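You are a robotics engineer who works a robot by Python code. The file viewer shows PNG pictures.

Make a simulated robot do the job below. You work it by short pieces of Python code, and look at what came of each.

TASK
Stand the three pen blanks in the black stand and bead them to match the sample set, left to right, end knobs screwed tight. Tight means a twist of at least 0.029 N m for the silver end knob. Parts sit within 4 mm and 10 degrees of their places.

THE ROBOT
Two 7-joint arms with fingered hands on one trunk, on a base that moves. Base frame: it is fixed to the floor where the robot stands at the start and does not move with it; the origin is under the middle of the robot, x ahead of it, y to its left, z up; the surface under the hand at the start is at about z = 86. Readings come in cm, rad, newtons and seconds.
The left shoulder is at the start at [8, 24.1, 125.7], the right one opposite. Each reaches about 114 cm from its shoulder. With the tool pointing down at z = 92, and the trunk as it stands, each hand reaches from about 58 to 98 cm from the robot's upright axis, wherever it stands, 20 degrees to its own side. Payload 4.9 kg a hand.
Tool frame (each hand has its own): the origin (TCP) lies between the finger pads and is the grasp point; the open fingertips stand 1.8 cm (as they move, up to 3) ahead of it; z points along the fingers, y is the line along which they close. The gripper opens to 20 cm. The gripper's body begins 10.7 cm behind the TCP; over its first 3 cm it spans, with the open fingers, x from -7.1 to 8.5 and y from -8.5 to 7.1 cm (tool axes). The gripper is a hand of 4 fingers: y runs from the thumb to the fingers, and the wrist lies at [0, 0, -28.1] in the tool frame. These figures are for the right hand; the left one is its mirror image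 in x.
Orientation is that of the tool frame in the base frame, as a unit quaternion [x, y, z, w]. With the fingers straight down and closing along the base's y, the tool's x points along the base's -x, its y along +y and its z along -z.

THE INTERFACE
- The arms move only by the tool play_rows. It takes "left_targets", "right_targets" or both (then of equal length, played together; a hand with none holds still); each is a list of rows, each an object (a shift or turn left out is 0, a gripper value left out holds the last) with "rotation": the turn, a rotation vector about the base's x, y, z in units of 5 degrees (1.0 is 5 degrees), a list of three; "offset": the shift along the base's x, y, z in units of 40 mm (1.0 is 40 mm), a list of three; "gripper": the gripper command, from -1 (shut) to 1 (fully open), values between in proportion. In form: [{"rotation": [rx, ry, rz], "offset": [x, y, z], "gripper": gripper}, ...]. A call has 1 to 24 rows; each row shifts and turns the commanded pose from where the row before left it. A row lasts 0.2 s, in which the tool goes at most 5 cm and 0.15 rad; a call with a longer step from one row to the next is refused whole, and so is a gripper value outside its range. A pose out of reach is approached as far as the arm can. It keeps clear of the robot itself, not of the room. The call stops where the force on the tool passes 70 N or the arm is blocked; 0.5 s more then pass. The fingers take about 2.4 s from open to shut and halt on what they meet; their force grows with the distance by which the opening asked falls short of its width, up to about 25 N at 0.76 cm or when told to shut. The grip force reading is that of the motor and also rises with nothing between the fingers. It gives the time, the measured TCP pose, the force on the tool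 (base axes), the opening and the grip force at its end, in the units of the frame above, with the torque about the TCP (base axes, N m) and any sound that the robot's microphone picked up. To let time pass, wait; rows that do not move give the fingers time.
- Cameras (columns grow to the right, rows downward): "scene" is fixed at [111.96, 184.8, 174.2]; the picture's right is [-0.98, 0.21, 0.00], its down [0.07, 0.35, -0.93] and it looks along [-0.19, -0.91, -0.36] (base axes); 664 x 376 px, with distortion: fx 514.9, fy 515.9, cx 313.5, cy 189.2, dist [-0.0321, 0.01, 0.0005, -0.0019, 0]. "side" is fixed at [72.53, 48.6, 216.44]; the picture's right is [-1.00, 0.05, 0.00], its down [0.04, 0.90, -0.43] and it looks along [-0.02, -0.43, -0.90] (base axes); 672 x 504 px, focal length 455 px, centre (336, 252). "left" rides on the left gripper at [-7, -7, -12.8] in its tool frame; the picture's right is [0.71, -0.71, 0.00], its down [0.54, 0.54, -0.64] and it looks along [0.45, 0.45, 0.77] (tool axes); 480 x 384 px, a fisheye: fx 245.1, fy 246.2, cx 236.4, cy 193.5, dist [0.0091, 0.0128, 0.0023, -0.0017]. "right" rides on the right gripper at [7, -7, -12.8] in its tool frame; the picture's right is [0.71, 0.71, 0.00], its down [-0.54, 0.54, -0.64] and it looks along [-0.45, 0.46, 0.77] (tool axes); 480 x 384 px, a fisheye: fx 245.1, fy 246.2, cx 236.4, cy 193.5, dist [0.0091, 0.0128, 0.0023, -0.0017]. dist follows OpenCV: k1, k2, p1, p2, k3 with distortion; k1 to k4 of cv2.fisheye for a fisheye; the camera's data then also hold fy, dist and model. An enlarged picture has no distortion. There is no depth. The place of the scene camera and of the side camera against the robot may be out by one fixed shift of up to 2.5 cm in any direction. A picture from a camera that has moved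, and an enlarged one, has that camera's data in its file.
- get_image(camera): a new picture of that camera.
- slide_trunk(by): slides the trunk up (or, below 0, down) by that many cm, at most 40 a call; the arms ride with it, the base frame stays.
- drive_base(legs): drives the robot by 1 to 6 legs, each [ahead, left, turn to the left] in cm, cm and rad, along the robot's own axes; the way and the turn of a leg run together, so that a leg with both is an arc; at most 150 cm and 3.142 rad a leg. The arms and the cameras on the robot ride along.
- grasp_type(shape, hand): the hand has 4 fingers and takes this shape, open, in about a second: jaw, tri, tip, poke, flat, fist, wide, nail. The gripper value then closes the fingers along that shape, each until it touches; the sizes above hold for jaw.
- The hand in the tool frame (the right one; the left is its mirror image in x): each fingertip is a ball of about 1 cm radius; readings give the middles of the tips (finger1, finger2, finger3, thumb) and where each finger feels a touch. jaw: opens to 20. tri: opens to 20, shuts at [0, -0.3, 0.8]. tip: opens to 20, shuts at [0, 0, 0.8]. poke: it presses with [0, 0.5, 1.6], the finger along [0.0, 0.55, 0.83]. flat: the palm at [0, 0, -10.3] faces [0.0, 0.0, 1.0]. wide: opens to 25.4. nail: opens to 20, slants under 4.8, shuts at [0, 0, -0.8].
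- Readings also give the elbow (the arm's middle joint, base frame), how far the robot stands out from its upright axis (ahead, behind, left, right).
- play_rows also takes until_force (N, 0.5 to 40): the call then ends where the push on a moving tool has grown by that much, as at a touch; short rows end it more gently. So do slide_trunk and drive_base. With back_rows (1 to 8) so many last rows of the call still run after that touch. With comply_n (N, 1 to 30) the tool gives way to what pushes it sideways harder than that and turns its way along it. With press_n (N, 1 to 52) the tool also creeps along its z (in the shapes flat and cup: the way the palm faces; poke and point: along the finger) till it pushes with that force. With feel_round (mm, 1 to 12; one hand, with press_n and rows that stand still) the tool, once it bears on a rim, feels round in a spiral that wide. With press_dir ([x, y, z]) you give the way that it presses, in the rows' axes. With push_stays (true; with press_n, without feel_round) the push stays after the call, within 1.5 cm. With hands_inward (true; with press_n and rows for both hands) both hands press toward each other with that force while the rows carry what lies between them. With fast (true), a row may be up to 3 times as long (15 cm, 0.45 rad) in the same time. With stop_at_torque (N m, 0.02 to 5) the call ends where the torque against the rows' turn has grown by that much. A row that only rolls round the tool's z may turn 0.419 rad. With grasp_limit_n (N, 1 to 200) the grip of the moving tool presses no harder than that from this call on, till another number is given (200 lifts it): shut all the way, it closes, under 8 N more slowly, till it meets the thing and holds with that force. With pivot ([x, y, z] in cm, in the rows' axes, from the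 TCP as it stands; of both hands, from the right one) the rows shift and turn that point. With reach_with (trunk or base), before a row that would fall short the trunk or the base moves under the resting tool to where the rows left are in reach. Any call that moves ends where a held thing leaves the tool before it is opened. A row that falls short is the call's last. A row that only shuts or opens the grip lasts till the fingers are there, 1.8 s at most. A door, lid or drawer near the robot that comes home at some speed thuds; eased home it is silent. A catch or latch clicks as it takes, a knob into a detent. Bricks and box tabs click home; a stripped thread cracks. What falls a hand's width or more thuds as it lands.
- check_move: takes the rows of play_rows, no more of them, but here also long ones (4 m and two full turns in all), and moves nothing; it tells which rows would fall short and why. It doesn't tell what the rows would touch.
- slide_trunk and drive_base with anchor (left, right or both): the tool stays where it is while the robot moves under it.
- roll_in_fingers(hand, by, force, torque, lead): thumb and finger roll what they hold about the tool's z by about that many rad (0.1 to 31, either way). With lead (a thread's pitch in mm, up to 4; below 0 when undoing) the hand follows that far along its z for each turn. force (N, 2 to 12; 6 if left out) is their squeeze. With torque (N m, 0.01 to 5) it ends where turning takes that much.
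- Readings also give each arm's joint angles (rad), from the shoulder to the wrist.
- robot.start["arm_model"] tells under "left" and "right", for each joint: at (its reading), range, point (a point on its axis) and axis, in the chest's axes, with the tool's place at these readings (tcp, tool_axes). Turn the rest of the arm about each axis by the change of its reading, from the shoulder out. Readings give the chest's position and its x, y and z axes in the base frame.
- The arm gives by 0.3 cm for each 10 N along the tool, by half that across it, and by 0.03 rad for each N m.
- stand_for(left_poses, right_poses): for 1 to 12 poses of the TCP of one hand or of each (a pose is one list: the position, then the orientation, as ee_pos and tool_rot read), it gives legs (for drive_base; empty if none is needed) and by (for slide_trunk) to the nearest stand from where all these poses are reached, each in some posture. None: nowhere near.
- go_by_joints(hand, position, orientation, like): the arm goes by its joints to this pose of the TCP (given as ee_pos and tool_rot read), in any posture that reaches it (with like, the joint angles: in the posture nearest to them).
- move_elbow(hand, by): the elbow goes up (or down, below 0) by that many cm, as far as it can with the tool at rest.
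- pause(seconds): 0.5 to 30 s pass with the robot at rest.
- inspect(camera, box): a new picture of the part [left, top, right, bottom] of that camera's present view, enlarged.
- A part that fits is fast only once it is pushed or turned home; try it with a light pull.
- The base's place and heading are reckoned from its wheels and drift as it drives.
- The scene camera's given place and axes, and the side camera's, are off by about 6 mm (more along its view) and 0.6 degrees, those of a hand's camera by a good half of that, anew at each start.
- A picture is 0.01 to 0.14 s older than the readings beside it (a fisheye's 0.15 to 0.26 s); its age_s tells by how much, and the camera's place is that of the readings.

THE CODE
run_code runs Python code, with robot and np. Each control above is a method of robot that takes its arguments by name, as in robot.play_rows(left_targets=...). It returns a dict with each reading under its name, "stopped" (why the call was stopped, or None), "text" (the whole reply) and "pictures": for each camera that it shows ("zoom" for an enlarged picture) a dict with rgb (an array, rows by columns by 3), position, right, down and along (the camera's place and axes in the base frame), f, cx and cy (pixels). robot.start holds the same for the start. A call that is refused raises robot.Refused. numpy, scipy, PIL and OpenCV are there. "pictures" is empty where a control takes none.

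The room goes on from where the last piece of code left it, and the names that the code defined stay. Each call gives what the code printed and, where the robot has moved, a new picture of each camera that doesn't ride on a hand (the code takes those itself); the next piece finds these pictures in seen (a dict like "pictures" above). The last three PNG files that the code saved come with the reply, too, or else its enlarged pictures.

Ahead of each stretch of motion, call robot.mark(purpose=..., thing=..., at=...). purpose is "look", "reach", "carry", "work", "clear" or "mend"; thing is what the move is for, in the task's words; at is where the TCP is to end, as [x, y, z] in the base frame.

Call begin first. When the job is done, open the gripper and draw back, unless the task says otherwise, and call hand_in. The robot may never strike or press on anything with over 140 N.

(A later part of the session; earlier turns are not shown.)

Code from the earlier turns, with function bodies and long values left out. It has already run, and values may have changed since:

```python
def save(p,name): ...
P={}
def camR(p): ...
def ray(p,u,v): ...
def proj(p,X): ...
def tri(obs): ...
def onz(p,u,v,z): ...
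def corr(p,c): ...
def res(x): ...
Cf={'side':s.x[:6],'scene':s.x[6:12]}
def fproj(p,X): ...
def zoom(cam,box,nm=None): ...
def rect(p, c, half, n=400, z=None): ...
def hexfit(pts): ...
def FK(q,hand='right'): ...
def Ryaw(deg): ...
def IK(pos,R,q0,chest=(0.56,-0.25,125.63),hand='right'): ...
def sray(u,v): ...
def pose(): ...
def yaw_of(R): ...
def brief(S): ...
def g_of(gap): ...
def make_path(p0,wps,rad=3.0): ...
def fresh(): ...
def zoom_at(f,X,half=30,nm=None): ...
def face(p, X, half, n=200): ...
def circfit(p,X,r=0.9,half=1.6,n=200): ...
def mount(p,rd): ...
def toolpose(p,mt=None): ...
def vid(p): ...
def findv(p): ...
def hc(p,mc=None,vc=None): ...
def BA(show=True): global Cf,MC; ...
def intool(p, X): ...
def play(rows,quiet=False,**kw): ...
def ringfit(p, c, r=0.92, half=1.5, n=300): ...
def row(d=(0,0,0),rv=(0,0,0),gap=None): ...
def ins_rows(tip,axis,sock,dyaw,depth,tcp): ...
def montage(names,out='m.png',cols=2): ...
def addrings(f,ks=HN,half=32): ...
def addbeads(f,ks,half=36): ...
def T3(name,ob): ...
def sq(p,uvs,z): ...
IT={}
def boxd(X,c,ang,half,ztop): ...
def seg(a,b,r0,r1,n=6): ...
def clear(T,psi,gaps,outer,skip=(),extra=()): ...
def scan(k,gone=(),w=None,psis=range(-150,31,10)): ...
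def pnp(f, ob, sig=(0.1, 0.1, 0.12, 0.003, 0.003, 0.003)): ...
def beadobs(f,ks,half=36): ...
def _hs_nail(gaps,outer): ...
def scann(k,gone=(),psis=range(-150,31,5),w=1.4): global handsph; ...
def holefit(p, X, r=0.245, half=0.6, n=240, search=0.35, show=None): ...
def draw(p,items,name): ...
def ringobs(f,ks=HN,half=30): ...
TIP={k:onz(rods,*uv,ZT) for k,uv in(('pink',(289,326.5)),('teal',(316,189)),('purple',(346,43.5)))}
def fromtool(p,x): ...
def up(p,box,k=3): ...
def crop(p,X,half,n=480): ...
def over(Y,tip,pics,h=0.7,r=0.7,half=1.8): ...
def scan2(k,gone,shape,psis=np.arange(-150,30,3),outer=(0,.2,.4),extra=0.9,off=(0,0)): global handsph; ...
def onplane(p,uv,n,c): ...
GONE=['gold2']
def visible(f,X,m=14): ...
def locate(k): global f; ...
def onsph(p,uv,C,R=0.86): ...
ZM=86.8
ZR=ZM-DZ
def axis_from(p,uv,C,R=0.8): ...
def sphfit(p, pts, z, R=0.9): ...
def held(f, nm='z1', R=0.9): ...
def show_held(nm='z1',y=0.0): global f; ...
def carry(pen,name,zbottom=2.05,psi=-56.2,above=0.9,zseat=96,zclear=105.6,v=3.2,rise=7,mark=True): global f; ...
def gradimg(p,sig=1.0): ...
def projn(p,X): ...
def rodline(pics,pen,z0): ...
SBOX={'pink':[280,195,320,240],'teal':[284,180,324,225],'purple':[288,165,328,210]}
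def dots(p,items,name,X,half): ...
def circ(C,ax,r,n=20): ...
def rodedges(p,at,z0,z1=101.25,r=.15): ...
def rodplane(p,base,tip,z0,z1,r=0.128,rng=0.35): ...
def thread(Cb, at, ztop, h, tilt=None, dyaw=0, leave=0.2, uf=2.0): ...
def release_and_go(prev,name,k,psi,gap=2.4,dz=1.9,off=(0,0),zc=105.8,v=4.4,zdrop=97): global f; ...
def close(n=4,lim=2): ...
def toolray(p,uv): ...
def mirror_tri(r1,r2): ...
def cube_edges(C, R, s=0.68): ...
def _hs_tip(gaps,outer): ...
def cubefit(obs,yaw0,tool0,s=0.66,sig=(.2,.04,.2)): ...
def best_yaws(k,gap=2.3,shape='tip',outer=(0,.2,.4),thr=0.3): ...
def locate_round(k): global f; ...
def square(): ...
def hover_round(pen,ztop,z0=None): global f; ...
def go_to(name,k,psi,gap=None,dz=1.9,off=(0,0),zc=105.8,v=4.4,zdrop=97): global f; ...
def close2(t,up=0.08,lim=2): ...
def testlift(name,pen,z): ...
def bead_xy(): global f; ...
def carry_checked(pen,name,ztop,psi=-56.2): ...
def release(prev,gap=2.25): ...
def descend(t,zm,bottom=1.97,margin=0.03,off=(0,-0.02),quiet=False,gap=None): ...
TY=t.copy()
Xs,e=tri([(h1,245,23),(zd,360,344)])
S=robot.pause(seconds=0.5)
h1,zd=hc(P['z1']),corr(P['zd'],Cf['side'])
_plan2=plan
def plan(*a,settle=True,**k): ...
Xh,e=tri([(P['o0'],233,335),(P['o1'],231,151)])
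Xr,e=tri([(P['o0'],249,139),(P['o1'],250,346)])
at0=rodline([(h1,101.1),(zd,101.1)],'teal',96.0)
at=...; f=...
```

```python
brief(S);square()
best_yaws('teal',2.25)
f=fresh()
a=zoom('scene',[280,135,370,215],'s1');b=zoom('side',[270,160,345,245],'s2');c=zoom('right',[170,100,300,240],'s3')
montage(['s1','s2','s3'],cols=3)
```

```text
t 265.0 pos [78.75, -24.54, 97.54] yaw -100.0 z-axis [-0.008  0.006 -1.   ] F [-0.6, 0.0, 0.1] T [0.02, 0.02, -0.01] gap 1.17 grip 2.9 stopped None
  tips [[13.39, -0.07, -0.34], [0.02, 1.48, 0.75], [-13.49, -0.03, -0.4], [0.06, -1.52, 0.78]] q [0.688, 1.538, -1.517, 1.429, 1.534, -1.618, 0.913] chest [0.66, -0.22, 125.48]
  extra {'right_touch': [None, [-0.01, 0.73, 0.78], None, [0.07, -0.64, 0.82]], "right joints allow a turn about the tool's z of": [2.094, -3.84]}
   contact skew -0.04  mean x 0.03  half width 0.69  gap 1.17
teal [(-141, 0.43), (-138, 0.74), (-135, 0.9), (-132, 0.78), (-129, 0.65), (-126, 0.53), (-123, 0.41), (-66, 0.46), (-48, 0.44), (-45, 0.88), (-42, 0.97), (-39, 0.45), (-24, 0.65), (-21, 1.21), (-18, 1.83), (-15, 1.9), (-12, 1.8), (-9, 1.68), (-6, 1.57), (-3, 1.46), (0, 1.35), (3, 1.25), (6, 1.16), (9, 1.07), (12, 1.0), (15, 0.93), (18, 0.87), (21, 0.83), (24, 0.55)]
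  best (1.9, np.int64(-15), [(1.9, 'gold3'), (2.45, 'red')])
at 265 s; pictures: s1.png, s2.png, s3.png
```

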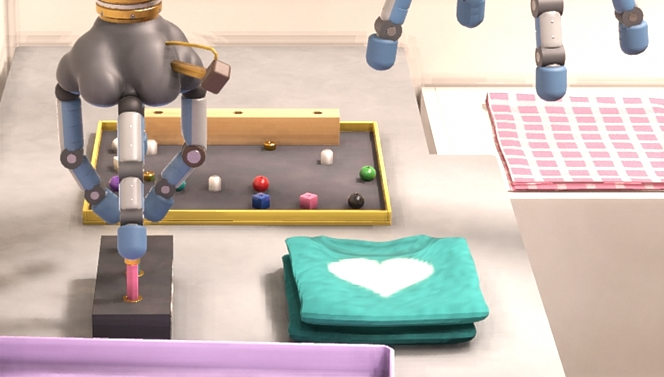

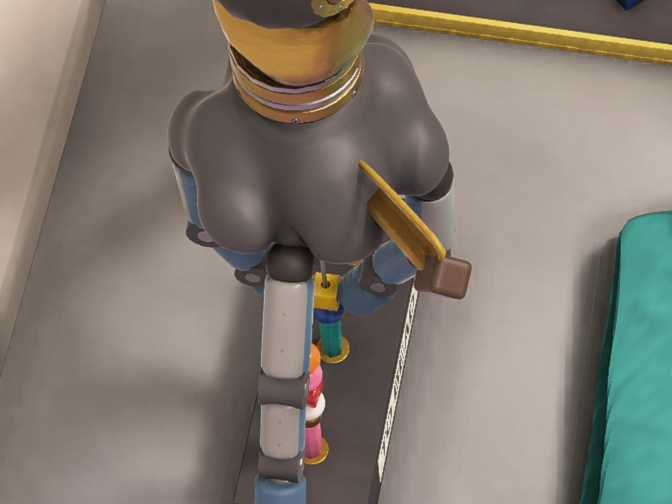

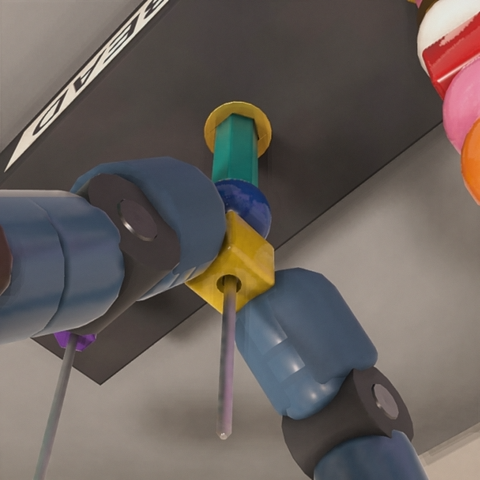

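```python
p0,R0=pose()
robot.mark(purpose='carry',thing='yellow cube bead',at=[float(p0[0]),float(p0[1]),float(p0[2]-0.12)])
play([row([0,0,-0.07]),row([0,0,-0.05])],until_force=1.0)
robot.mark(purpose='clear',thing='yellow cube bead',at=[float(p0[0]),float(p0[1]),105.8])
play([row(gap=1.65),row(gap=2.25)])
f=fresh()
b=zoom('side',[290,185,320,215],'s2');c=zoom('right',[195,130,275,210],'s3')
montage(['s2','s3'],cols=2)
```

```text
t 265.9 pos [78.75, -24.56, 97.4] yaw -100.0 z-axis [-0.008  0.006 -1.   ] F [0.3, -0.6, -0.4] T [0.0, -0.02, -0.01] gap 1.17 grip 2.5 stopped None
  tips [[13.39, -0.07, -0.34], [0.02, 1.48, 0.75], [-13.49, -0.03, -0.4], [0.06, -1.52, 0.78]] q [0.689, 1.534, -1.518, 1.431, 1.532, -1.618, 0.913] chest [0.66, -0.21, 125.48]
  extra {'right_touch': [None, [0.03, 0.75, 0.82], None, [0.08, -0.7, 0.73]], "right joints allow a turn about the tool's z of": [2.094, -3.84]}
t 267.4 pos [78.8, -24.54, 97.38] yaw -100.0 z-axis [-0.008  0.006 -1.   ] F [-0.3, -0.2, 0.3] T [0.0, 0.01, -0.02] gap 2.22 grip 0.0 stopped None
  tips [[14.59, -0.01, -1.31], [0.01, 2.1, 0.84], [-14.05, 0.07, -0.87], [0.0, -2.05, 0.75]] q [0.689, 1.534, -1.518, 1.429, 1.532, -1.618, 0.913] chest [0.66, -0.21, 125.48]
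  extra {'left_mean force': [-0.01, -0.14, 0.05], 'right_mean force': [0.16, 0.06, -0.01], "right joints allow a turn about the tool's z of": [2.094, -3.84]}
at 267 s; pictures: scene, side, s2.png, s3.png, m.png
```

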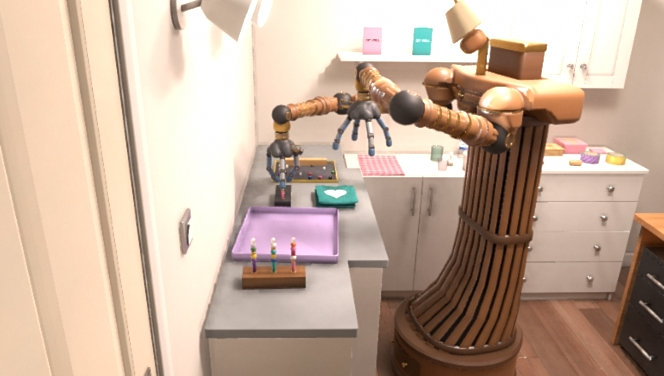

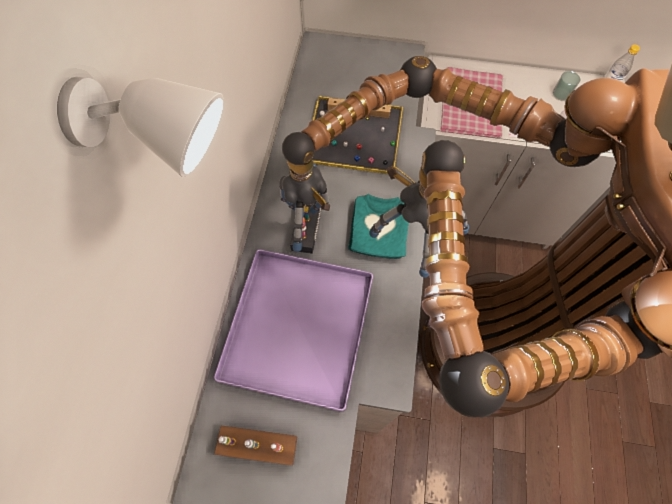

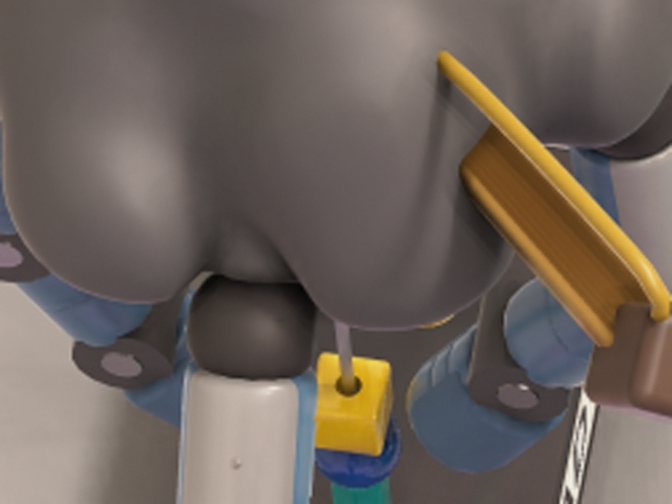

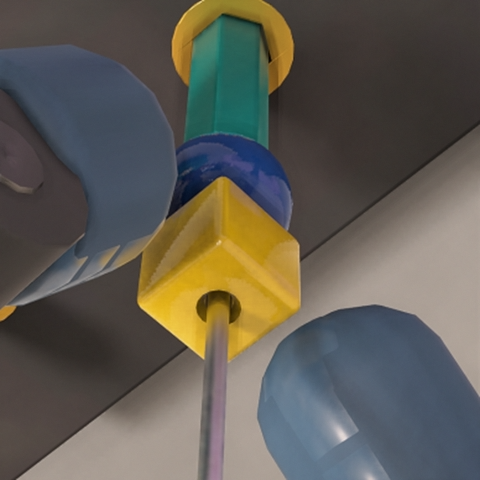

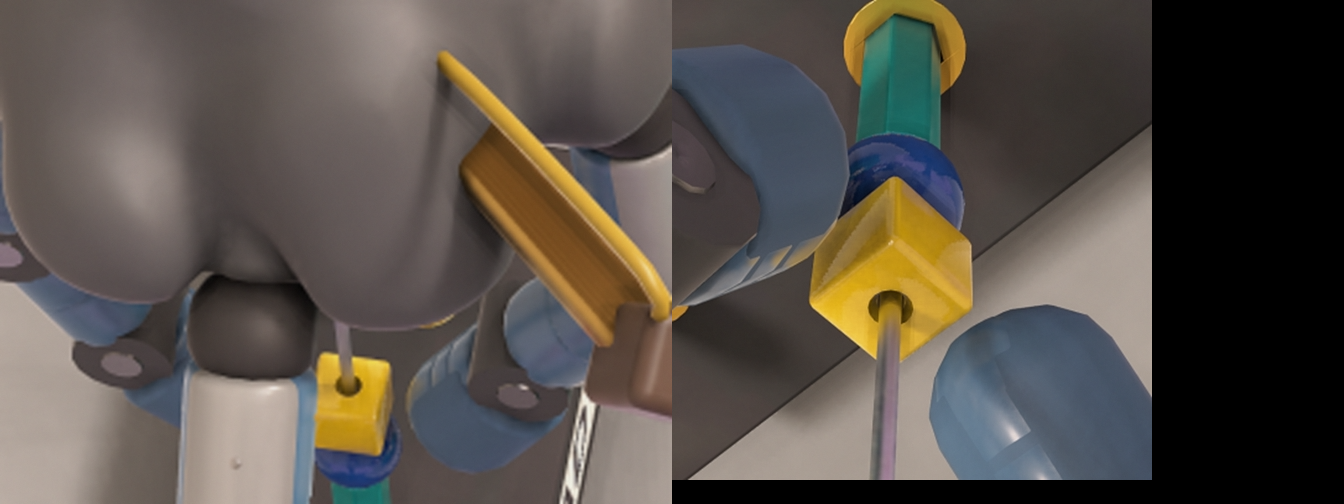

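```python
p=hc(P['s3'])
A,B,C_=[onz(p,*uv,97.02) for uv in [(139,298),(219,243),(300,305)]]
print(np.degrees(np.arctan2(*(A-B)[1::-1])),np.degrees(np.arctan2(*(C_-B)[1::-1])),np.linalg.norm(A-B),np.linalg.norm(C_-B))
for ps in (-135,-45,-42,-21,-18,-15):
    print(ps,clear(np.r_[IT['teal']['c'][:2],ZM+1.95],ps,(1.6,2.25),(0,.2,.4),tuple(GONE)+('teal',)))
```

```text
-105.2500303700836 -7.4307538238197095 1.2035529448455773 1.2525470163940644
-135 [(0.9, 'gold3'), (1.07, 'rim+v')]
-45 [(1.37, 'knobC'), (0.88, 'rim+u')]
-42 [(1.51, 'knobC'), (0.97, 'pcube')]
-21 [(2.11, 'gold3'), (1.21, 'pcube')]
-18 [(2.0, 'gold3'), (1.83, 'pcube')]
-15 [(1.9, 'gold3'), (2.45, 'red')]
at 267 s; pictures: none, as the robot has not moved
```

```python
go_to('teal round bead','teal',-43)
t,zm=locate_round('teal')
```

```text
t 270.8 pos [68.9, -57.06, 90.46] yaw -42.9 z-axis [ 0.001  0.002 -1.   ] F [-0.7, 0.5, 0.7] T [0.0, 0.01, 0.01] gap 2.24 grip 0.1 stopped None
  tips [[14.59, -0.01, -1.31], [0.01, 2.1, 0.84], [-14.27, -0.03, -1.16], [0.0, -2.05, 0.75]] q [1.21, 1.429, -1.562, 1.484, 1.426, -1.562, -0.548] chest [0.54, -0.21, 125.83]
  extra {"right joints allow a turn about the tool's z of": [3.665, -2.443]}
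skip white1 0.8933674537084276 0.041680282468590076
view [-0.007  0.065 -0.107] [ 6.529 -4.222 -1.183] rms 0.64
fit 0.893 0.004 in tool [ 0.052 -0.121  2.735] mat at 3.79
at 271 s; pictures: scene, side, d1.png
```

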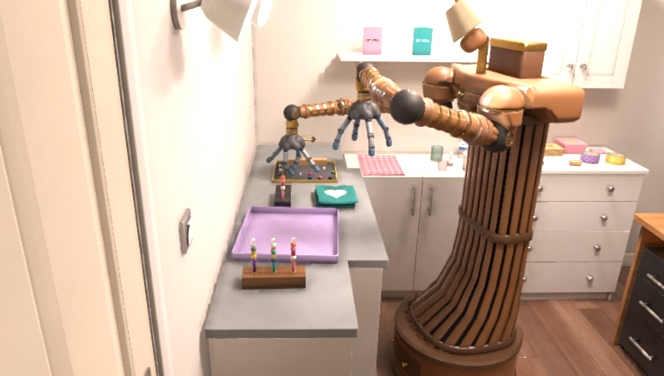

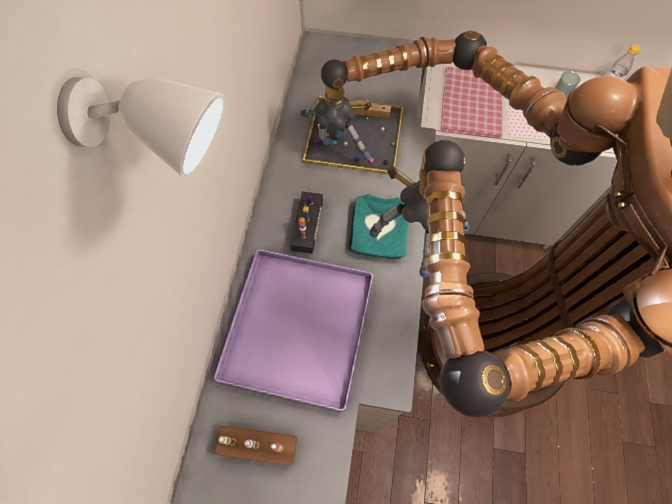

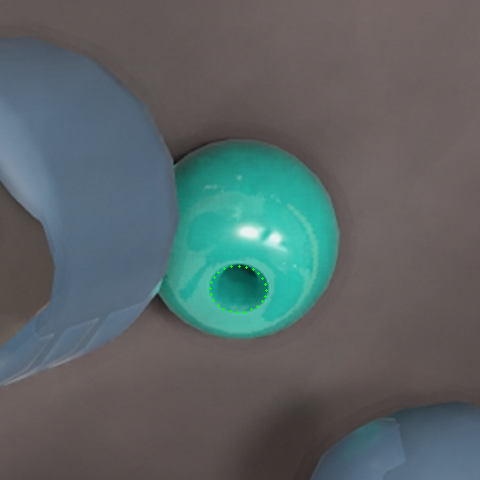

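```python
descend(t,zm,margin=0)
t,zm=locate_round('teal')
if abs(t[0])<0.2 and abs(t[1])<0.25:
    close2(t);show_held()
```

```text
t 272.3 pos [68.88, -57.09, 88.5] yaw -42.9 z-axis [ 0.001  0.002 -1.   ] F [0.4, -0.7, -0.2] T [-0.01, -0.05, -0.01] gap 2.24 grip 0.0 stopped None
  tips [[14.59, -0.01, -1.31], [0.01, 2.1, 0.84], [-14.27, -0.03, -1.16], [0.0, -2.05, 0.75]] q [1.211, 1.412, -1.585, 1.48, 1.412, -1.538, -0.55] chest [0.55, -0.2, 125.86]
  extra {"right joints allow a turn about the tool's z of": [3.665, -2.443]}
skip white1 0.8873392732288548 0.037678211595629015
view [0.091 0.016 0.02 ] [ 1.166 -2.608 -0.621] rms 0.32
fit 0.895 0.005 in tool [ 0.123 -0.009  0.985] mat at 2.04
t 273.4 pos [68.68, -56.99, 88.62] yaw -42.9 z-axis [ 0.001  0.002 -1.   ] F [-0.3, -0.7, 1.2] T [-0.02, 0.04, 0.02] gap 0.93 grip 2.1 stopped None
  tips [[14.13, -0.02, -0.98], [0.06, 1.54, 0.95], [-14.09, 0.12, -0.81], [-0.01, -1.51, 0.97]] q [1.213, 1.414, -1.585, 1.482, 1.412, -1.539, -0.548] chest [0.56, -0.21, 125.86]
  extra {'left_mean force': [-0.18, -0.22, 0.17], 'right_mean force': [0.2, 0.18, 0.6], 'right_touch': [None, [-0.04, 0.76, 1.09], None, [-0.03, -0.72, 1.1]], "right joints allow a turn about the tool's z of": [3.665, -2.443]}
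   contact skew -0.01  mean x -0.04  half width 0.74  gap 0.93
   bead at y=0.00: [-0.139  0.     1.145] 0.89 0.007
at 273 s; pictures: scene, side, d1.png, z1.png
```

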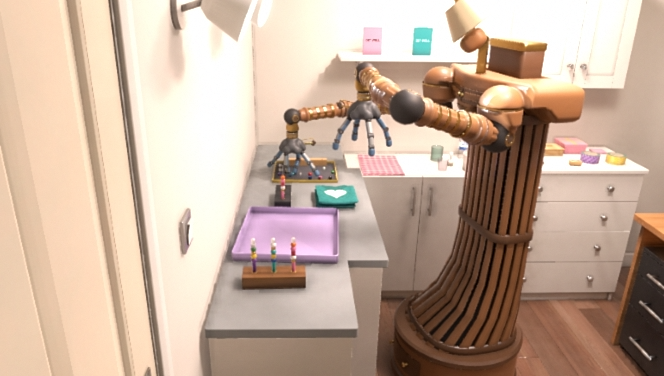

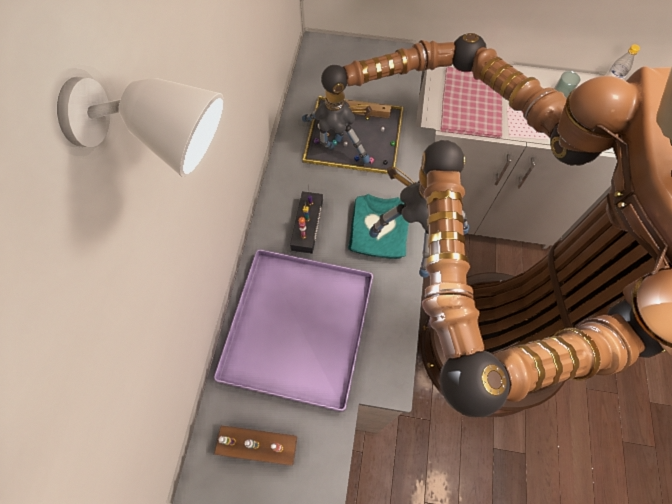

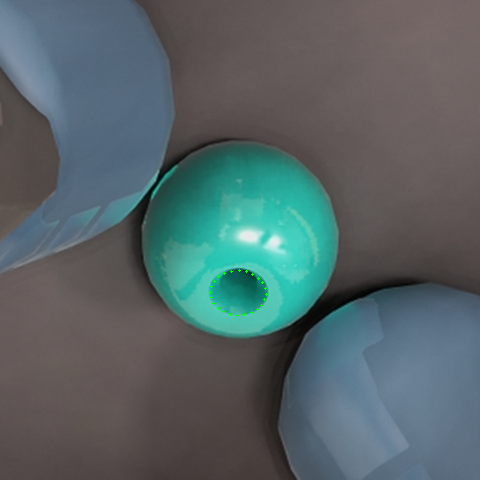

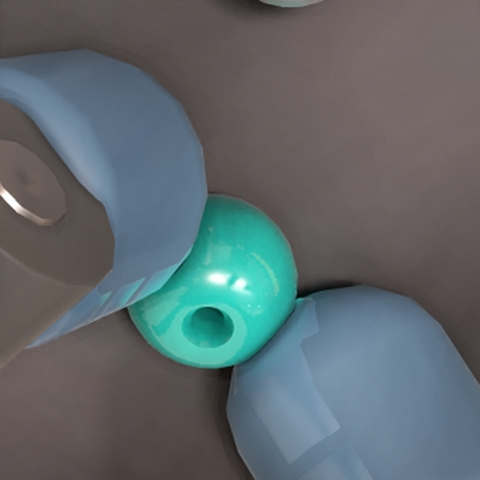

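```python
testlift('teal round bead','teal',98.8)
```

```text
t 274.1 pos [68.75, -57.1, 88.96] yaw -42.9 z-axis [ 0.002 -0.001 -1.   ] F [-0.2, 0.2, 0.4] T [0.0, 0.02, 0.01] gap 0.85 grip 2.1 stopped None
  tips [[13.64, -0.06, -0.66], [0.06, 1.54, 0.95], [-13.86, -0.03, -0.65], [-0.01, -1.51, 0.97]] q [1.215, 1.417, -1.58, 1.489, 1.414, -1.545, -0.545] chest [0.54, -0.2, 125.86]
  extra {'right_touch': [None, [0.0, 0.76, 1.1], None, [-0.01, -0.69, 1.05]], "right joints allow a turn about the tool's z of": [3.665, -2.443]}
   contact skew 0.01  mean x -0.01  half width 0.72  gap 0.85
   bead at y=-0.03: [-0.091 -0.03   1.13 ] 0.886 0.009
at 274 s; pictures: scene, side, z1.png
```

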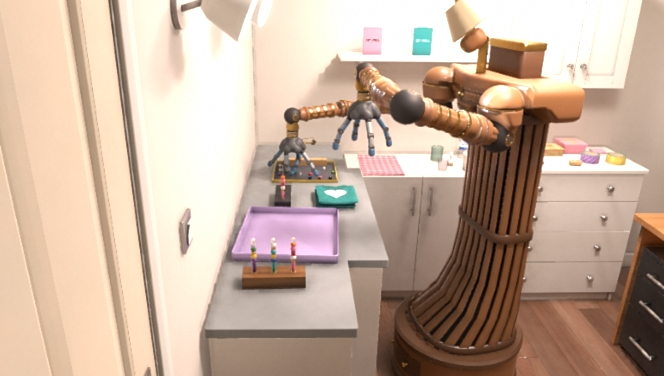

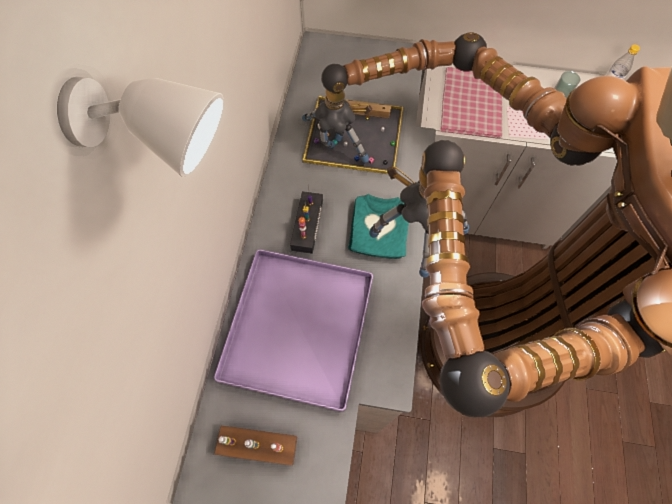

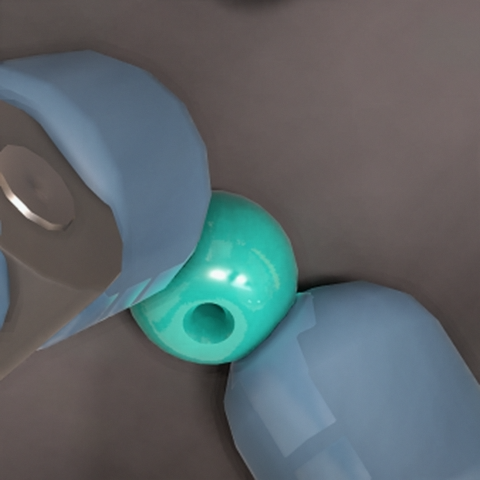

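```python
GONE.append('teal')
r_=carry_checked('teal','teal round bead',97.02)
if r_:C,ah,at=r_
```

```text
drift [ 0.007 -0.    -0.017]
   contact skew 0.03  mean x 0.03  half width 0.75  gap 0.85
t 278.4 pos [79.02, -24.56, 104.62] yaw -55.9 z-axis [-0.004  0.005 -1.   ] F [-0.2, -0.8, -0.5] T [0.01, 0.0, 0.0] gap 0.85 grip 2.0 stopped None
  tips [[13.64, -0.06, -0.66], [0.06, 1.54, 0.95], [-13.79, 0.02, -0.59], [-0.01, -1.51, 0.97]] q [0.681, 1.614, -1.452, 1.414, 1.599, -1.691, 0.145] chest [0.62, -0.15, 125.34]
  extra {'right_touch': [None, [0.0, 0.8, 1.14], None, [-0.04, -0.68, 1.06]], "right joints allow a turn about the tool's z of": [2.793, -3.142]}
   contact skew 0.02  mean x -0.02  half width 0.74  gap 0.85
view [0.047 0.048 0.098] [ 0.103 -1.52   2.572] rms 0.22
centre [ 79.093 -24.607 103.547] fit [0.889 0.022 0.903 0.02 ] [0.056 0.056] tool [-0.079 -0.046  1.206]
axis hand [0.043 0.025 0.999] side [0.018 0.003 1.   ] 2.0 2.0
rod tip [ 78.879 -24.587 101.5  ] [ 78.879 -24.587 101.5  ] at stack [ 78.867 -24.561  97.02 ] socket [ 78.85  -24.523  90.68 ] [ 78.856 -24.49   90.679]
at 278 s; pictures: scene, side, z1.png, m.png
```

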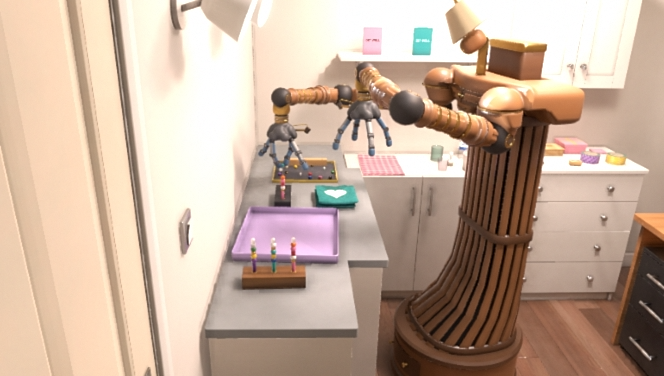

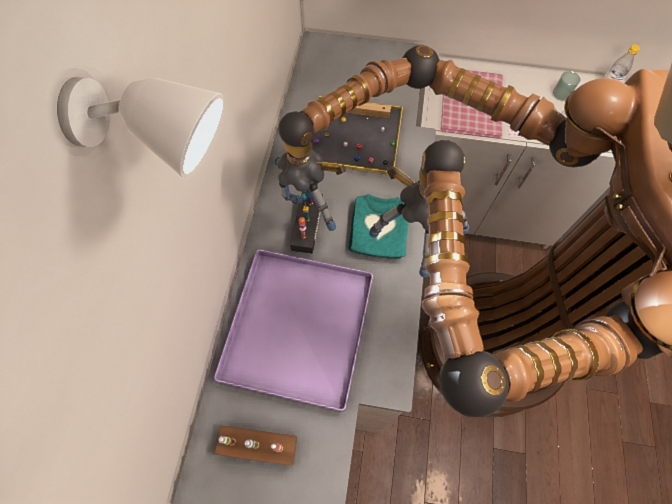

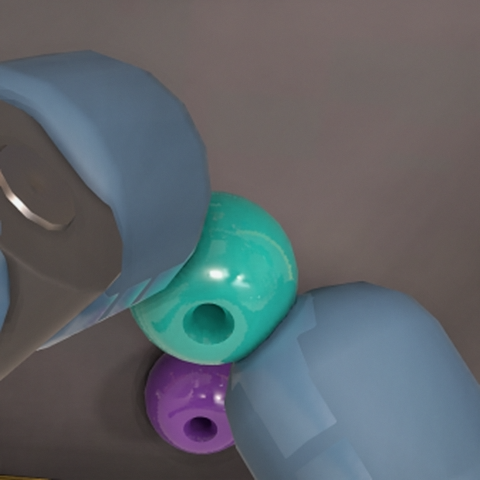

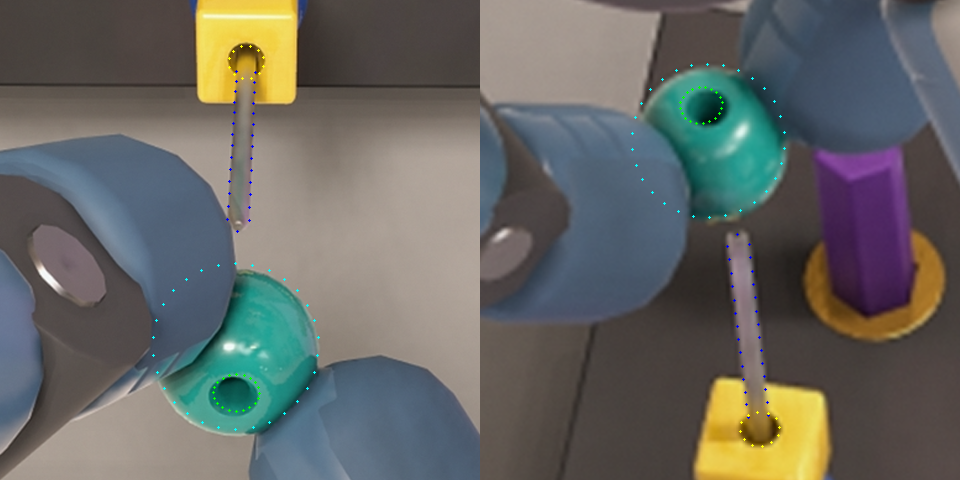

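```python
thread(C-0.8*ah,at,97.02,1.6,leave=0.12)
f=fresh()
b=zoom('side',[290,180,320,210],'s2');c=zoom('right',[195,130,275,210],'s3')
montage(['s2','s3'],cols=2)
scann('gold3',tuple(GONE))
```

```text
18 rows; shift [-0.18   0.041  0.   ] turn [0. 0. 0.] down 5.61
t 282.5 pos [78.83, -24.5, 98.9] yaw -56.1 z-axis [-0.003  0.006 -1.   ] F [0.0, -0.4, -0.3] T [0.02, -0.01, 0.01] gap 0.86 grip 1.7 stopped None
  tips [[13.64, -0.06, -0.66], [0.06, 1.54, 0.95], [-13.79, 0.02, -0.59], [-0.01, -1.51, 0.97]] q [0.689, 1.536, -1.496, 1.435, 1.529, -1.637, 0.15] chest [0.62, -0.04, 125.95]
  extra {'right_touch': [None, [0.05, 0.76, 1.19], None, [0.02, -0.76, 1.15]], "right joints allow a turn about the tool's z of": [2.793, -3.142]}
went down 5.72
-- gold3
-20 [(0.69, 'purple'), (-0.06, 'red')]
-15 [(1.01, 'purple'), (1.04, 'red')]
-10 [(0.79, 'wcube'), (2.15, 'red')]
-5 [(0.5, 'wcube'), (2.86, 'wall')]
0 [(0.18, 'wcube'), (3.07, 'wall')]
5 [(-0.15, 'wcube'), (3.39, 'wall')]
at 283 s; pictures: scene, side, s2.png, s3.png, m.png
```

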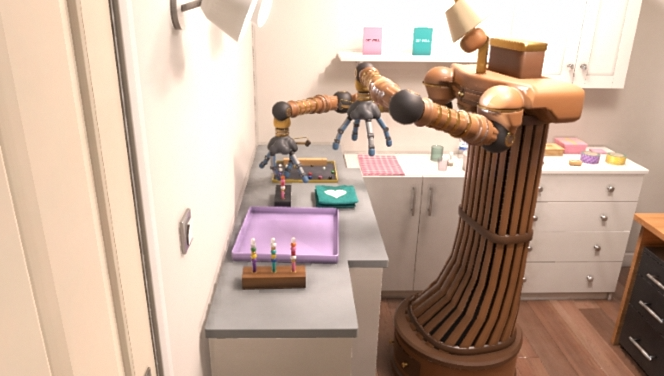

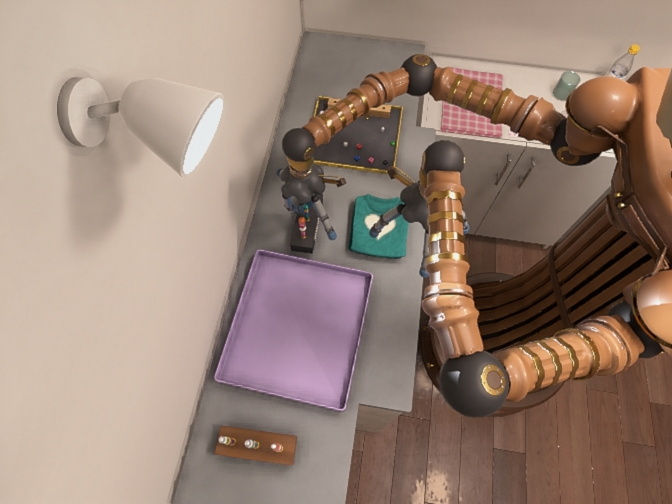

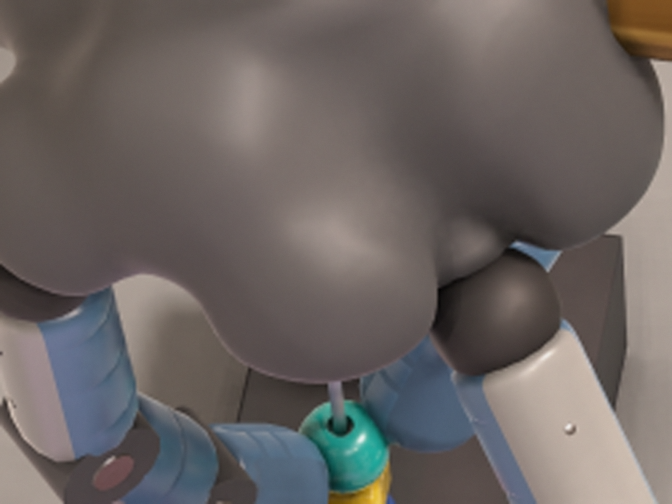

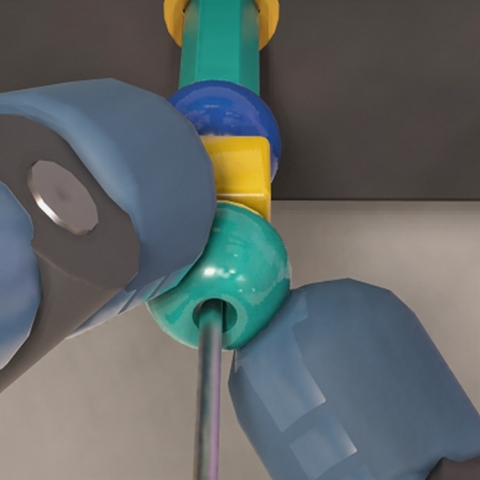

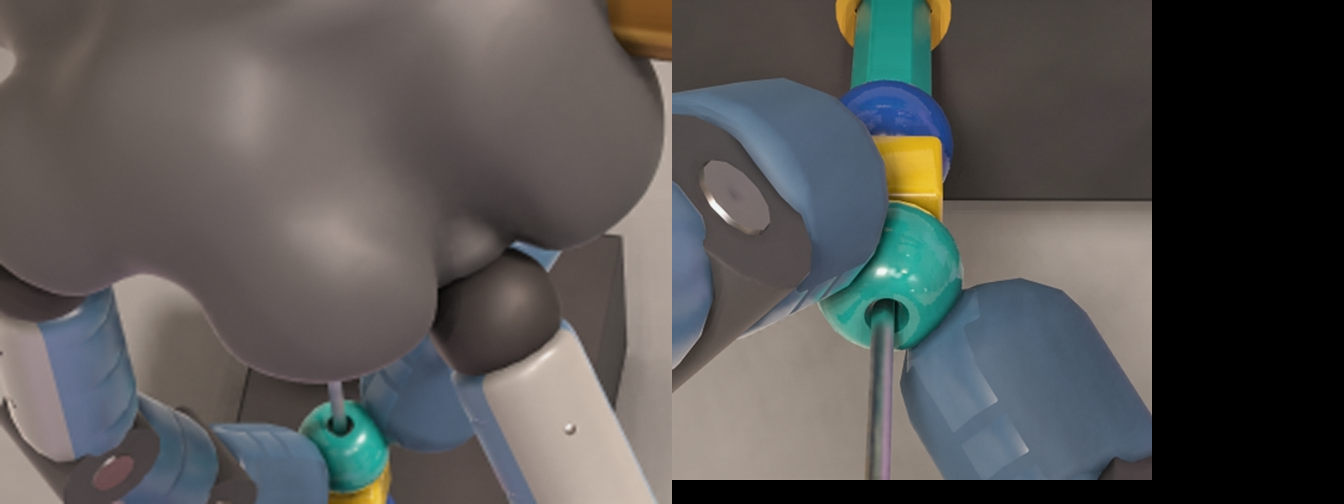

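```python
release('teal round bead')
p0,R0=pose()
play(plan([(p0[0],p0[1],105.6)],R0,v=3.0,v0=0.8,v1=1.0,settle=False),quiet=True)
k='gold3';T=np.r_[IT[k]['c'][:2],ZR+0.12]
robot.mark(purpose='reach',thing='gold spacer',at=T.tolist())
S=robot.grasp_type(shape='nail',hand='right');brief(S)
p0,R0=pose();u=np.r_[p0[:2]-T[:2],0];L=np.linalg.norm(u);u/=L
rows=plan([np.r_[(T+u*9)[:2],104.5],(T[0],T[1],97),T+[0,0,2.0]],Ryaw(-13),v=3.4,rad=2.6,turn=(0.05,0.8),v0=1.2,v1=0.5)
rows[0]['gripper']=g_of(2.5)
z=p0[2]+np.cumsum([4*r['offset'][2] for r in rows]);print(len(rows),z.round(1))
```

```text
t 286.2 pos [78.7, -24.45, 105.5] yaw -56.1 z-axis [-0.003  0.006 -1.   ] F [-0.1, -0.4, 0.2] T [0.01, 0.01, -0.01] gap 18.84 grip 0.0 stopped None
  tips [[14.51, 0.0, -1.33], [-0.03, 10.88, 0.85], [-14.64, -0.01, -1.32], [-0.03, -10.8, 0.88]] q [0.681, 1.613, -1.435, 1.419, 1.593, -1.709, 0.15] chest [0.76, -0.12, 125.72]
17 [105.4 105.3 105.2 105.1 105.  104.9 104.7 104.6 104.2 102.4 100.3  98.1  95.   91.9  89.7  88.7  88.7]
at 286 s; pictures: scene, side
```

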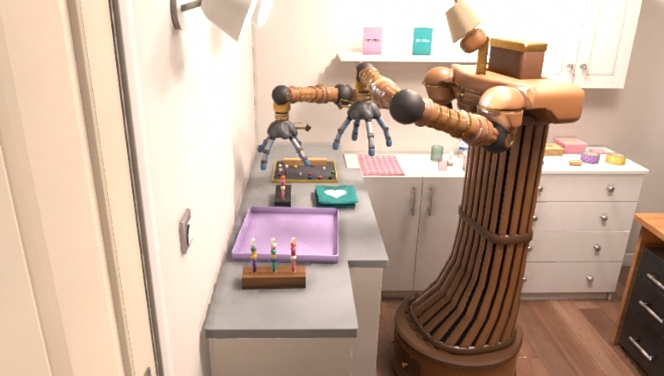

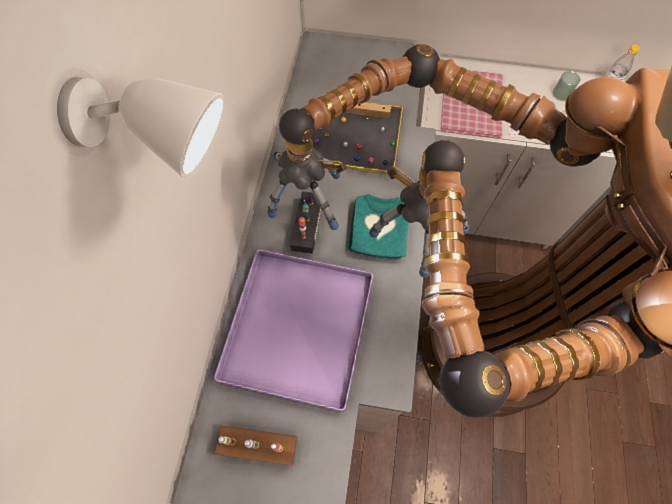

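```python
play(rows)
t,zm=locate('gold3')
```

```text
t 290.3 pos [71.57, -61.19, 88.72] yaw -13.1 z-axis [ 0.004 -0.002 -1.   ] F [-0.3, 0.0, -0.7] T [0.01, 0.01, 0.02] gap 2.52 grip 0.2 stopped None
  tips [[14.51, 0.0, -1.33], [-0.03, 2.27, -0.79], [-14.64, -0.01, -1.32], [-0.01, -2.23, -0.77]] q [1.159, 1.415, -1.555, 1.306, 1.414, -1.539, -1.194] chest [0.58, -0.3, 125.78]
  extra {"right joints allow a turn about the tool's z of": [4.363, -1.745]}
skip red 0.8852361845526217 0.011838840494413628
skip purple 0.9022965271187733 0.008064268214973677
skip white1 0.9019833438515759 0.009026212436972183
view [ 0.072 -0.077  0.028] [-0.943 -0.901 -0.048] rms 0.08
moved [0.19  0.227 0.   ] 1.9622846886852328
in tool [0.041 0.207 1.304] mat at tool z 2.29
at 290 s; pictures: scene, side, d1.png
```

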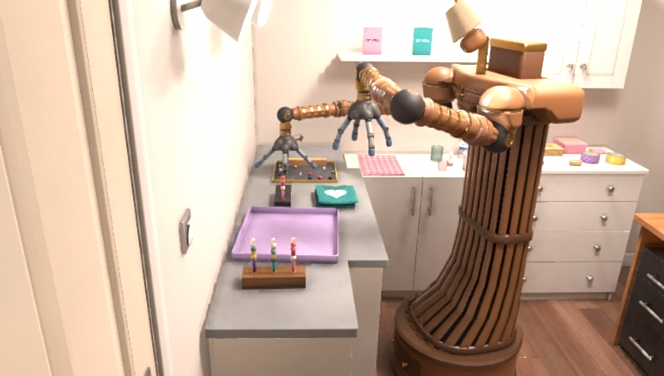

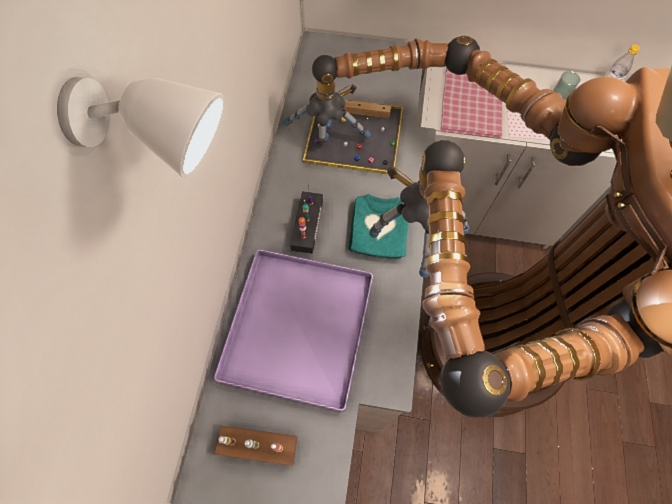

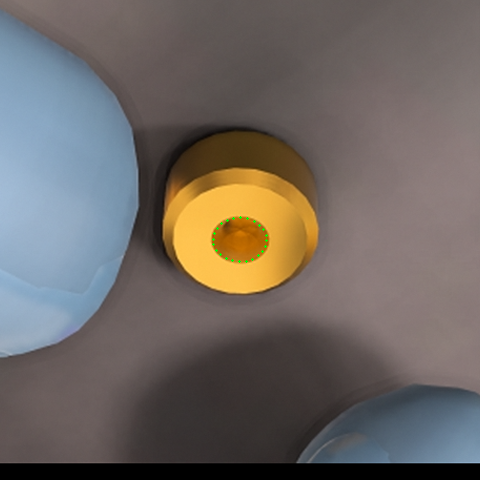

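```python
IT['gold3']['c'][:2]+=[0.19,0.227]
descend(t,zm,bottom=0.12,margin=0.0,off=(0,0.02))
t,zm=locate('gold3')
```

```text
t 291.9 pos [71.39, -61.04, 86.65] yaw -13.1 z-axis [ 0.004 -0.002 -1.   ] F [0.7, 0.5, 0.9] T [-0.01, -0.01, 0.01] gap 2.59 grip 0.1 stopped None
  tips [[14.65, -0.01, -1.25], [-0.03, 2.27, -0.79], [-14.64, -0.01, -1.32], [-0.01, -2.23, -0.77]] q [1.157, 1.407, -1.583, 1.299, 1.412, -1.51, -1.194] chest [0.59, -0.25, 125.37]
  extra {'right_touch': [None, None, None, [0.02, -2.27, 0.05]], "right joints allow a turn about the tool's z of": [4.538, -1.745]}
skip red 0.8974803033821379 0.03404408825373372
skip white1 0.8965225568482127 0.02185056971431159
view [ 0.023  0.128 -0.035] [ 1.148 -0.142 -0.11 ] rms 0.06
moved [-0.089 -0.104  0.   ] 2.0
in tool [ 0.099 -0.044 -0.853] mat at tool z 0.14
at 292 s; pictures: scene, side, d1.png
```

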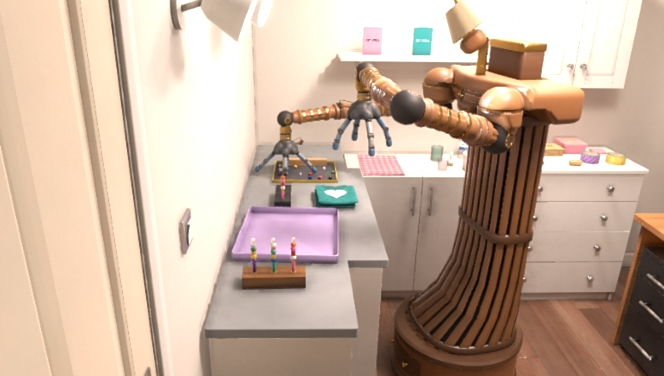

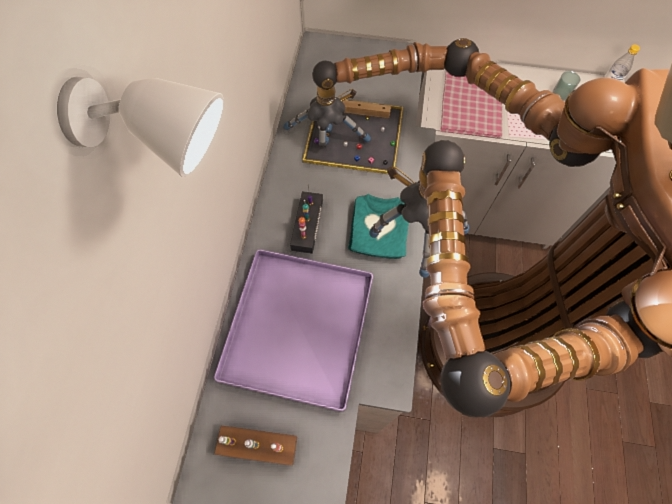

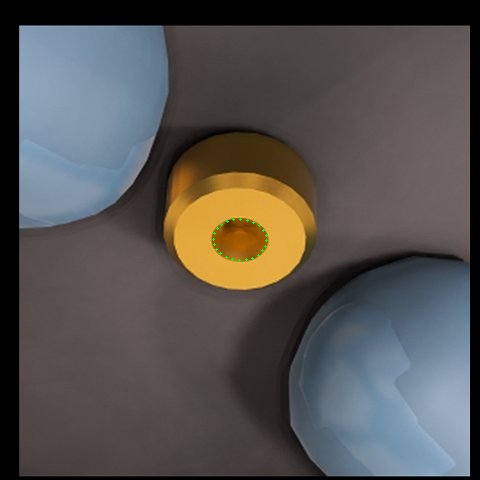

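```python
p0,R0=pose();d=R0.apply([t[0]*0.8,0,0]);d[2]=0
play([row(d),{'gripper':-1}],grasp_limit_n=5,press_n=3);square()
f=fresh();zoom('right',[200,140,280,220],'z0')
robot.mark(purpose='carry',thing='gold spacer',at=[float(TIP['teal'][0]),float(TIP['teal'][1]),98.3])
play([row([0,0,0.2]),row([0,0,0.3]),row([0,0,0.4]),row([0,0,0.3])]);square()
f=fresh();zoom('right',[200,140,280,220],'z1');montage(['z0','z1'])
```

```text
t 292.8 pos [71.31, -60.96, 86.62] yaw -13.1 z-axis [ 0.004 -0.002 -1.   ] F [-0.2, 0.3, 4.9] T [-0.02, 0.03, 0.01] gap 1.11 grip 1.1 stopped None
  tips [[14.65, -0.01, -1.25], [0.0, 1.54, -0.8], [-14.64, -0.01, -1.32], [-0.02, -1.39, -0.82]] q [1.159, 1.407, -1.583, 1.302, 1.412, -1.51, -1.192] chest [0.56, -0.23, 125.37]
  extra {'right_touch': [None, [0.01, 1.5, 0.02], None, [-0.02, -1.18, -0.11]], "right joints allow a turn about the tool's z of": [4.538, -1.745]}
   contact skew 0.01  mean x -0.01  half width 1.34  gap 1.11
t 294.1 pos [71.51, -61.05, 87.79] yaw -13.1 z-axis [ 0.004 -0.002 -1.   ] F [-0.6, -0.6, 0.4] T [0.0, 0.03, 0.02] gap 1.02 grip 4.9 stopped None
  tips [[12.13, 0.02, 0.32], [0.04, 1.39, -0.98], [-12.5, -0.07, 0.22], [-0.02, -1.35, -0.91]] q [1.159, 1.417, -1.571, 1.307, 1.419, -1.525, -1.19] chest [0.59, -0.27, 125.37]
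  extra {'right_touch': [None, [-0.01, 0.73, -0.18], None, [-0.06, -0.66, -0.13]], "right joints allow a turn about the tool's z of": [4.363, -1.745]}
   contact skew 0.02  mean x -0.03  half width 0.70  gap 1.02
at 294 s; pictures: scene, side, z0.png, z1.png, m.png
```

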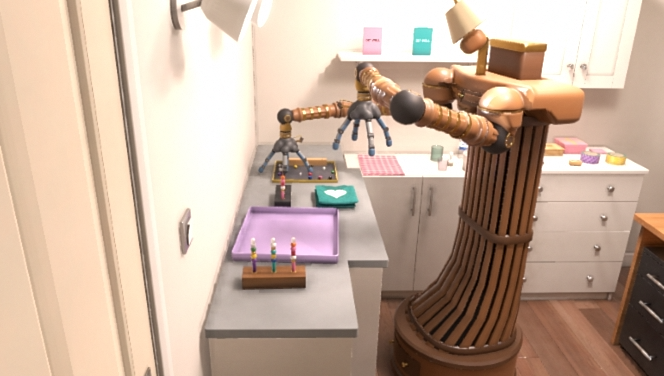

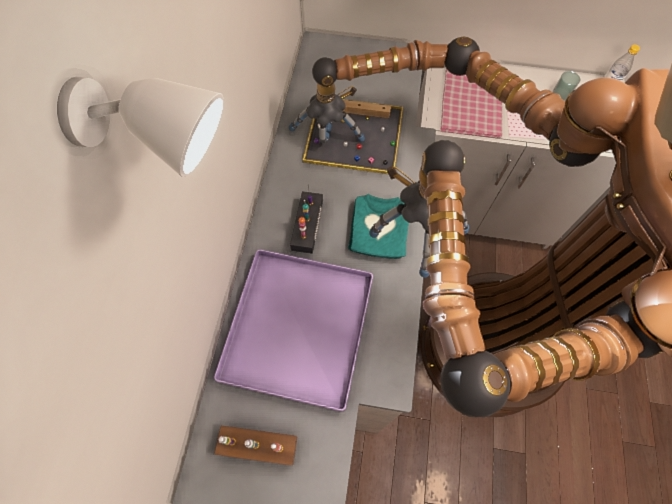

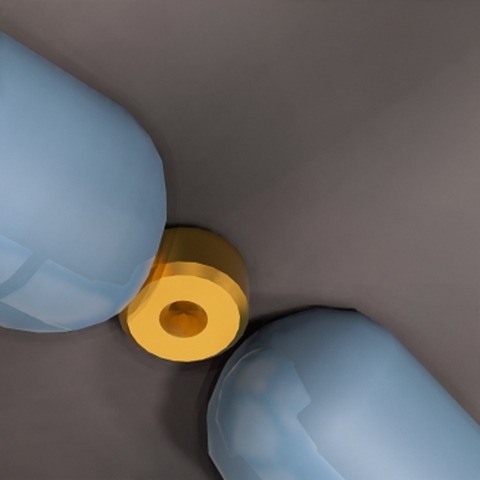

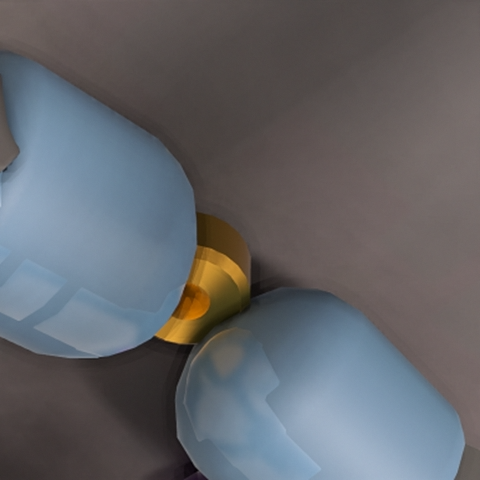

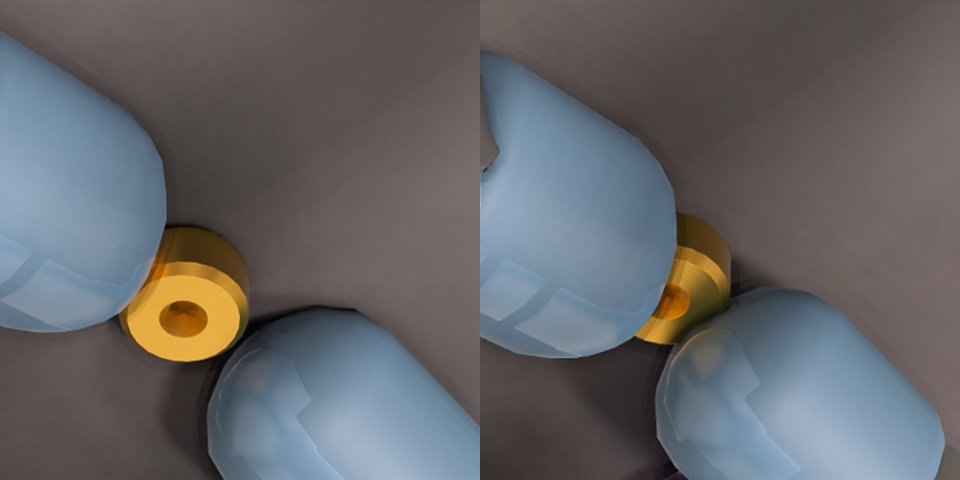

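```python
GONE.append('gold3')
p0,R0=pose()
play(plan([(p0[0],p0[1],94)],Ryaw(-18),v=2.4,turn=(0.6,1),v0=0.5,v1=1.2,settle=False),quiet=True);square()
if not S['stopped'] and S['right_finger_gap']>0.8:
    carry('teal','gold spacer',zbottom=0.45,above=1.2,v=3.4,rise=3,mark=False,zclear=105.0);square()
    f=fresh();pnp(f,ringobs(f))
    ph=hc(zoom('right',[195,130,275,220]));ps=corr(zoom('side',SBOX['teal']),Cf['side'])
    X=fromtool(f,[0,0,-0.5]);print(X)
    P['o0']=crop(ph,X,1.3);P['o1']=crop(ps,X,1.3);montage(['o0','o1'])
```

```text
contact skew 0.01  mean x -0.04  half width 0.70  gap 1.02
t 298.9 pos [78.95, -24.47, 102.88] yaw -56.2 z-axis [ 0.     0.004 -1.   ] F [-0.2, 0.4, 0.0] T [-0.05, -0.01, 0.0] gap 0.69 grip 4.9 stopped None
  tips [[12.08, 0.01, 0.28], [-0.06, 1.36, -0.76], [-12.11, 0.01, 0.43], [0.07, -1.18, -0.85]] q [0.686, 1.585, -1.454, 1.428, 1.566, -1.682, 0.152] chest [0.65, -0.19, 125.41]
  extra {'right_touch': [None, [-0.03, 0.73, 0.05], None, [0.07, -0.71, 0.04]], "right joints allow a turn about the tool's z of": [2.793, -3.142]}
   contact skew -0.05  mean x 0.02  half width 0.72  gap 0.69
view [-0.088  0.061  0.114] [0.257 1.409 3.088] rms 0.23
[ 79.068 -24.68  103.431]
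at 299 s; pictures: scene, side, m.png
```

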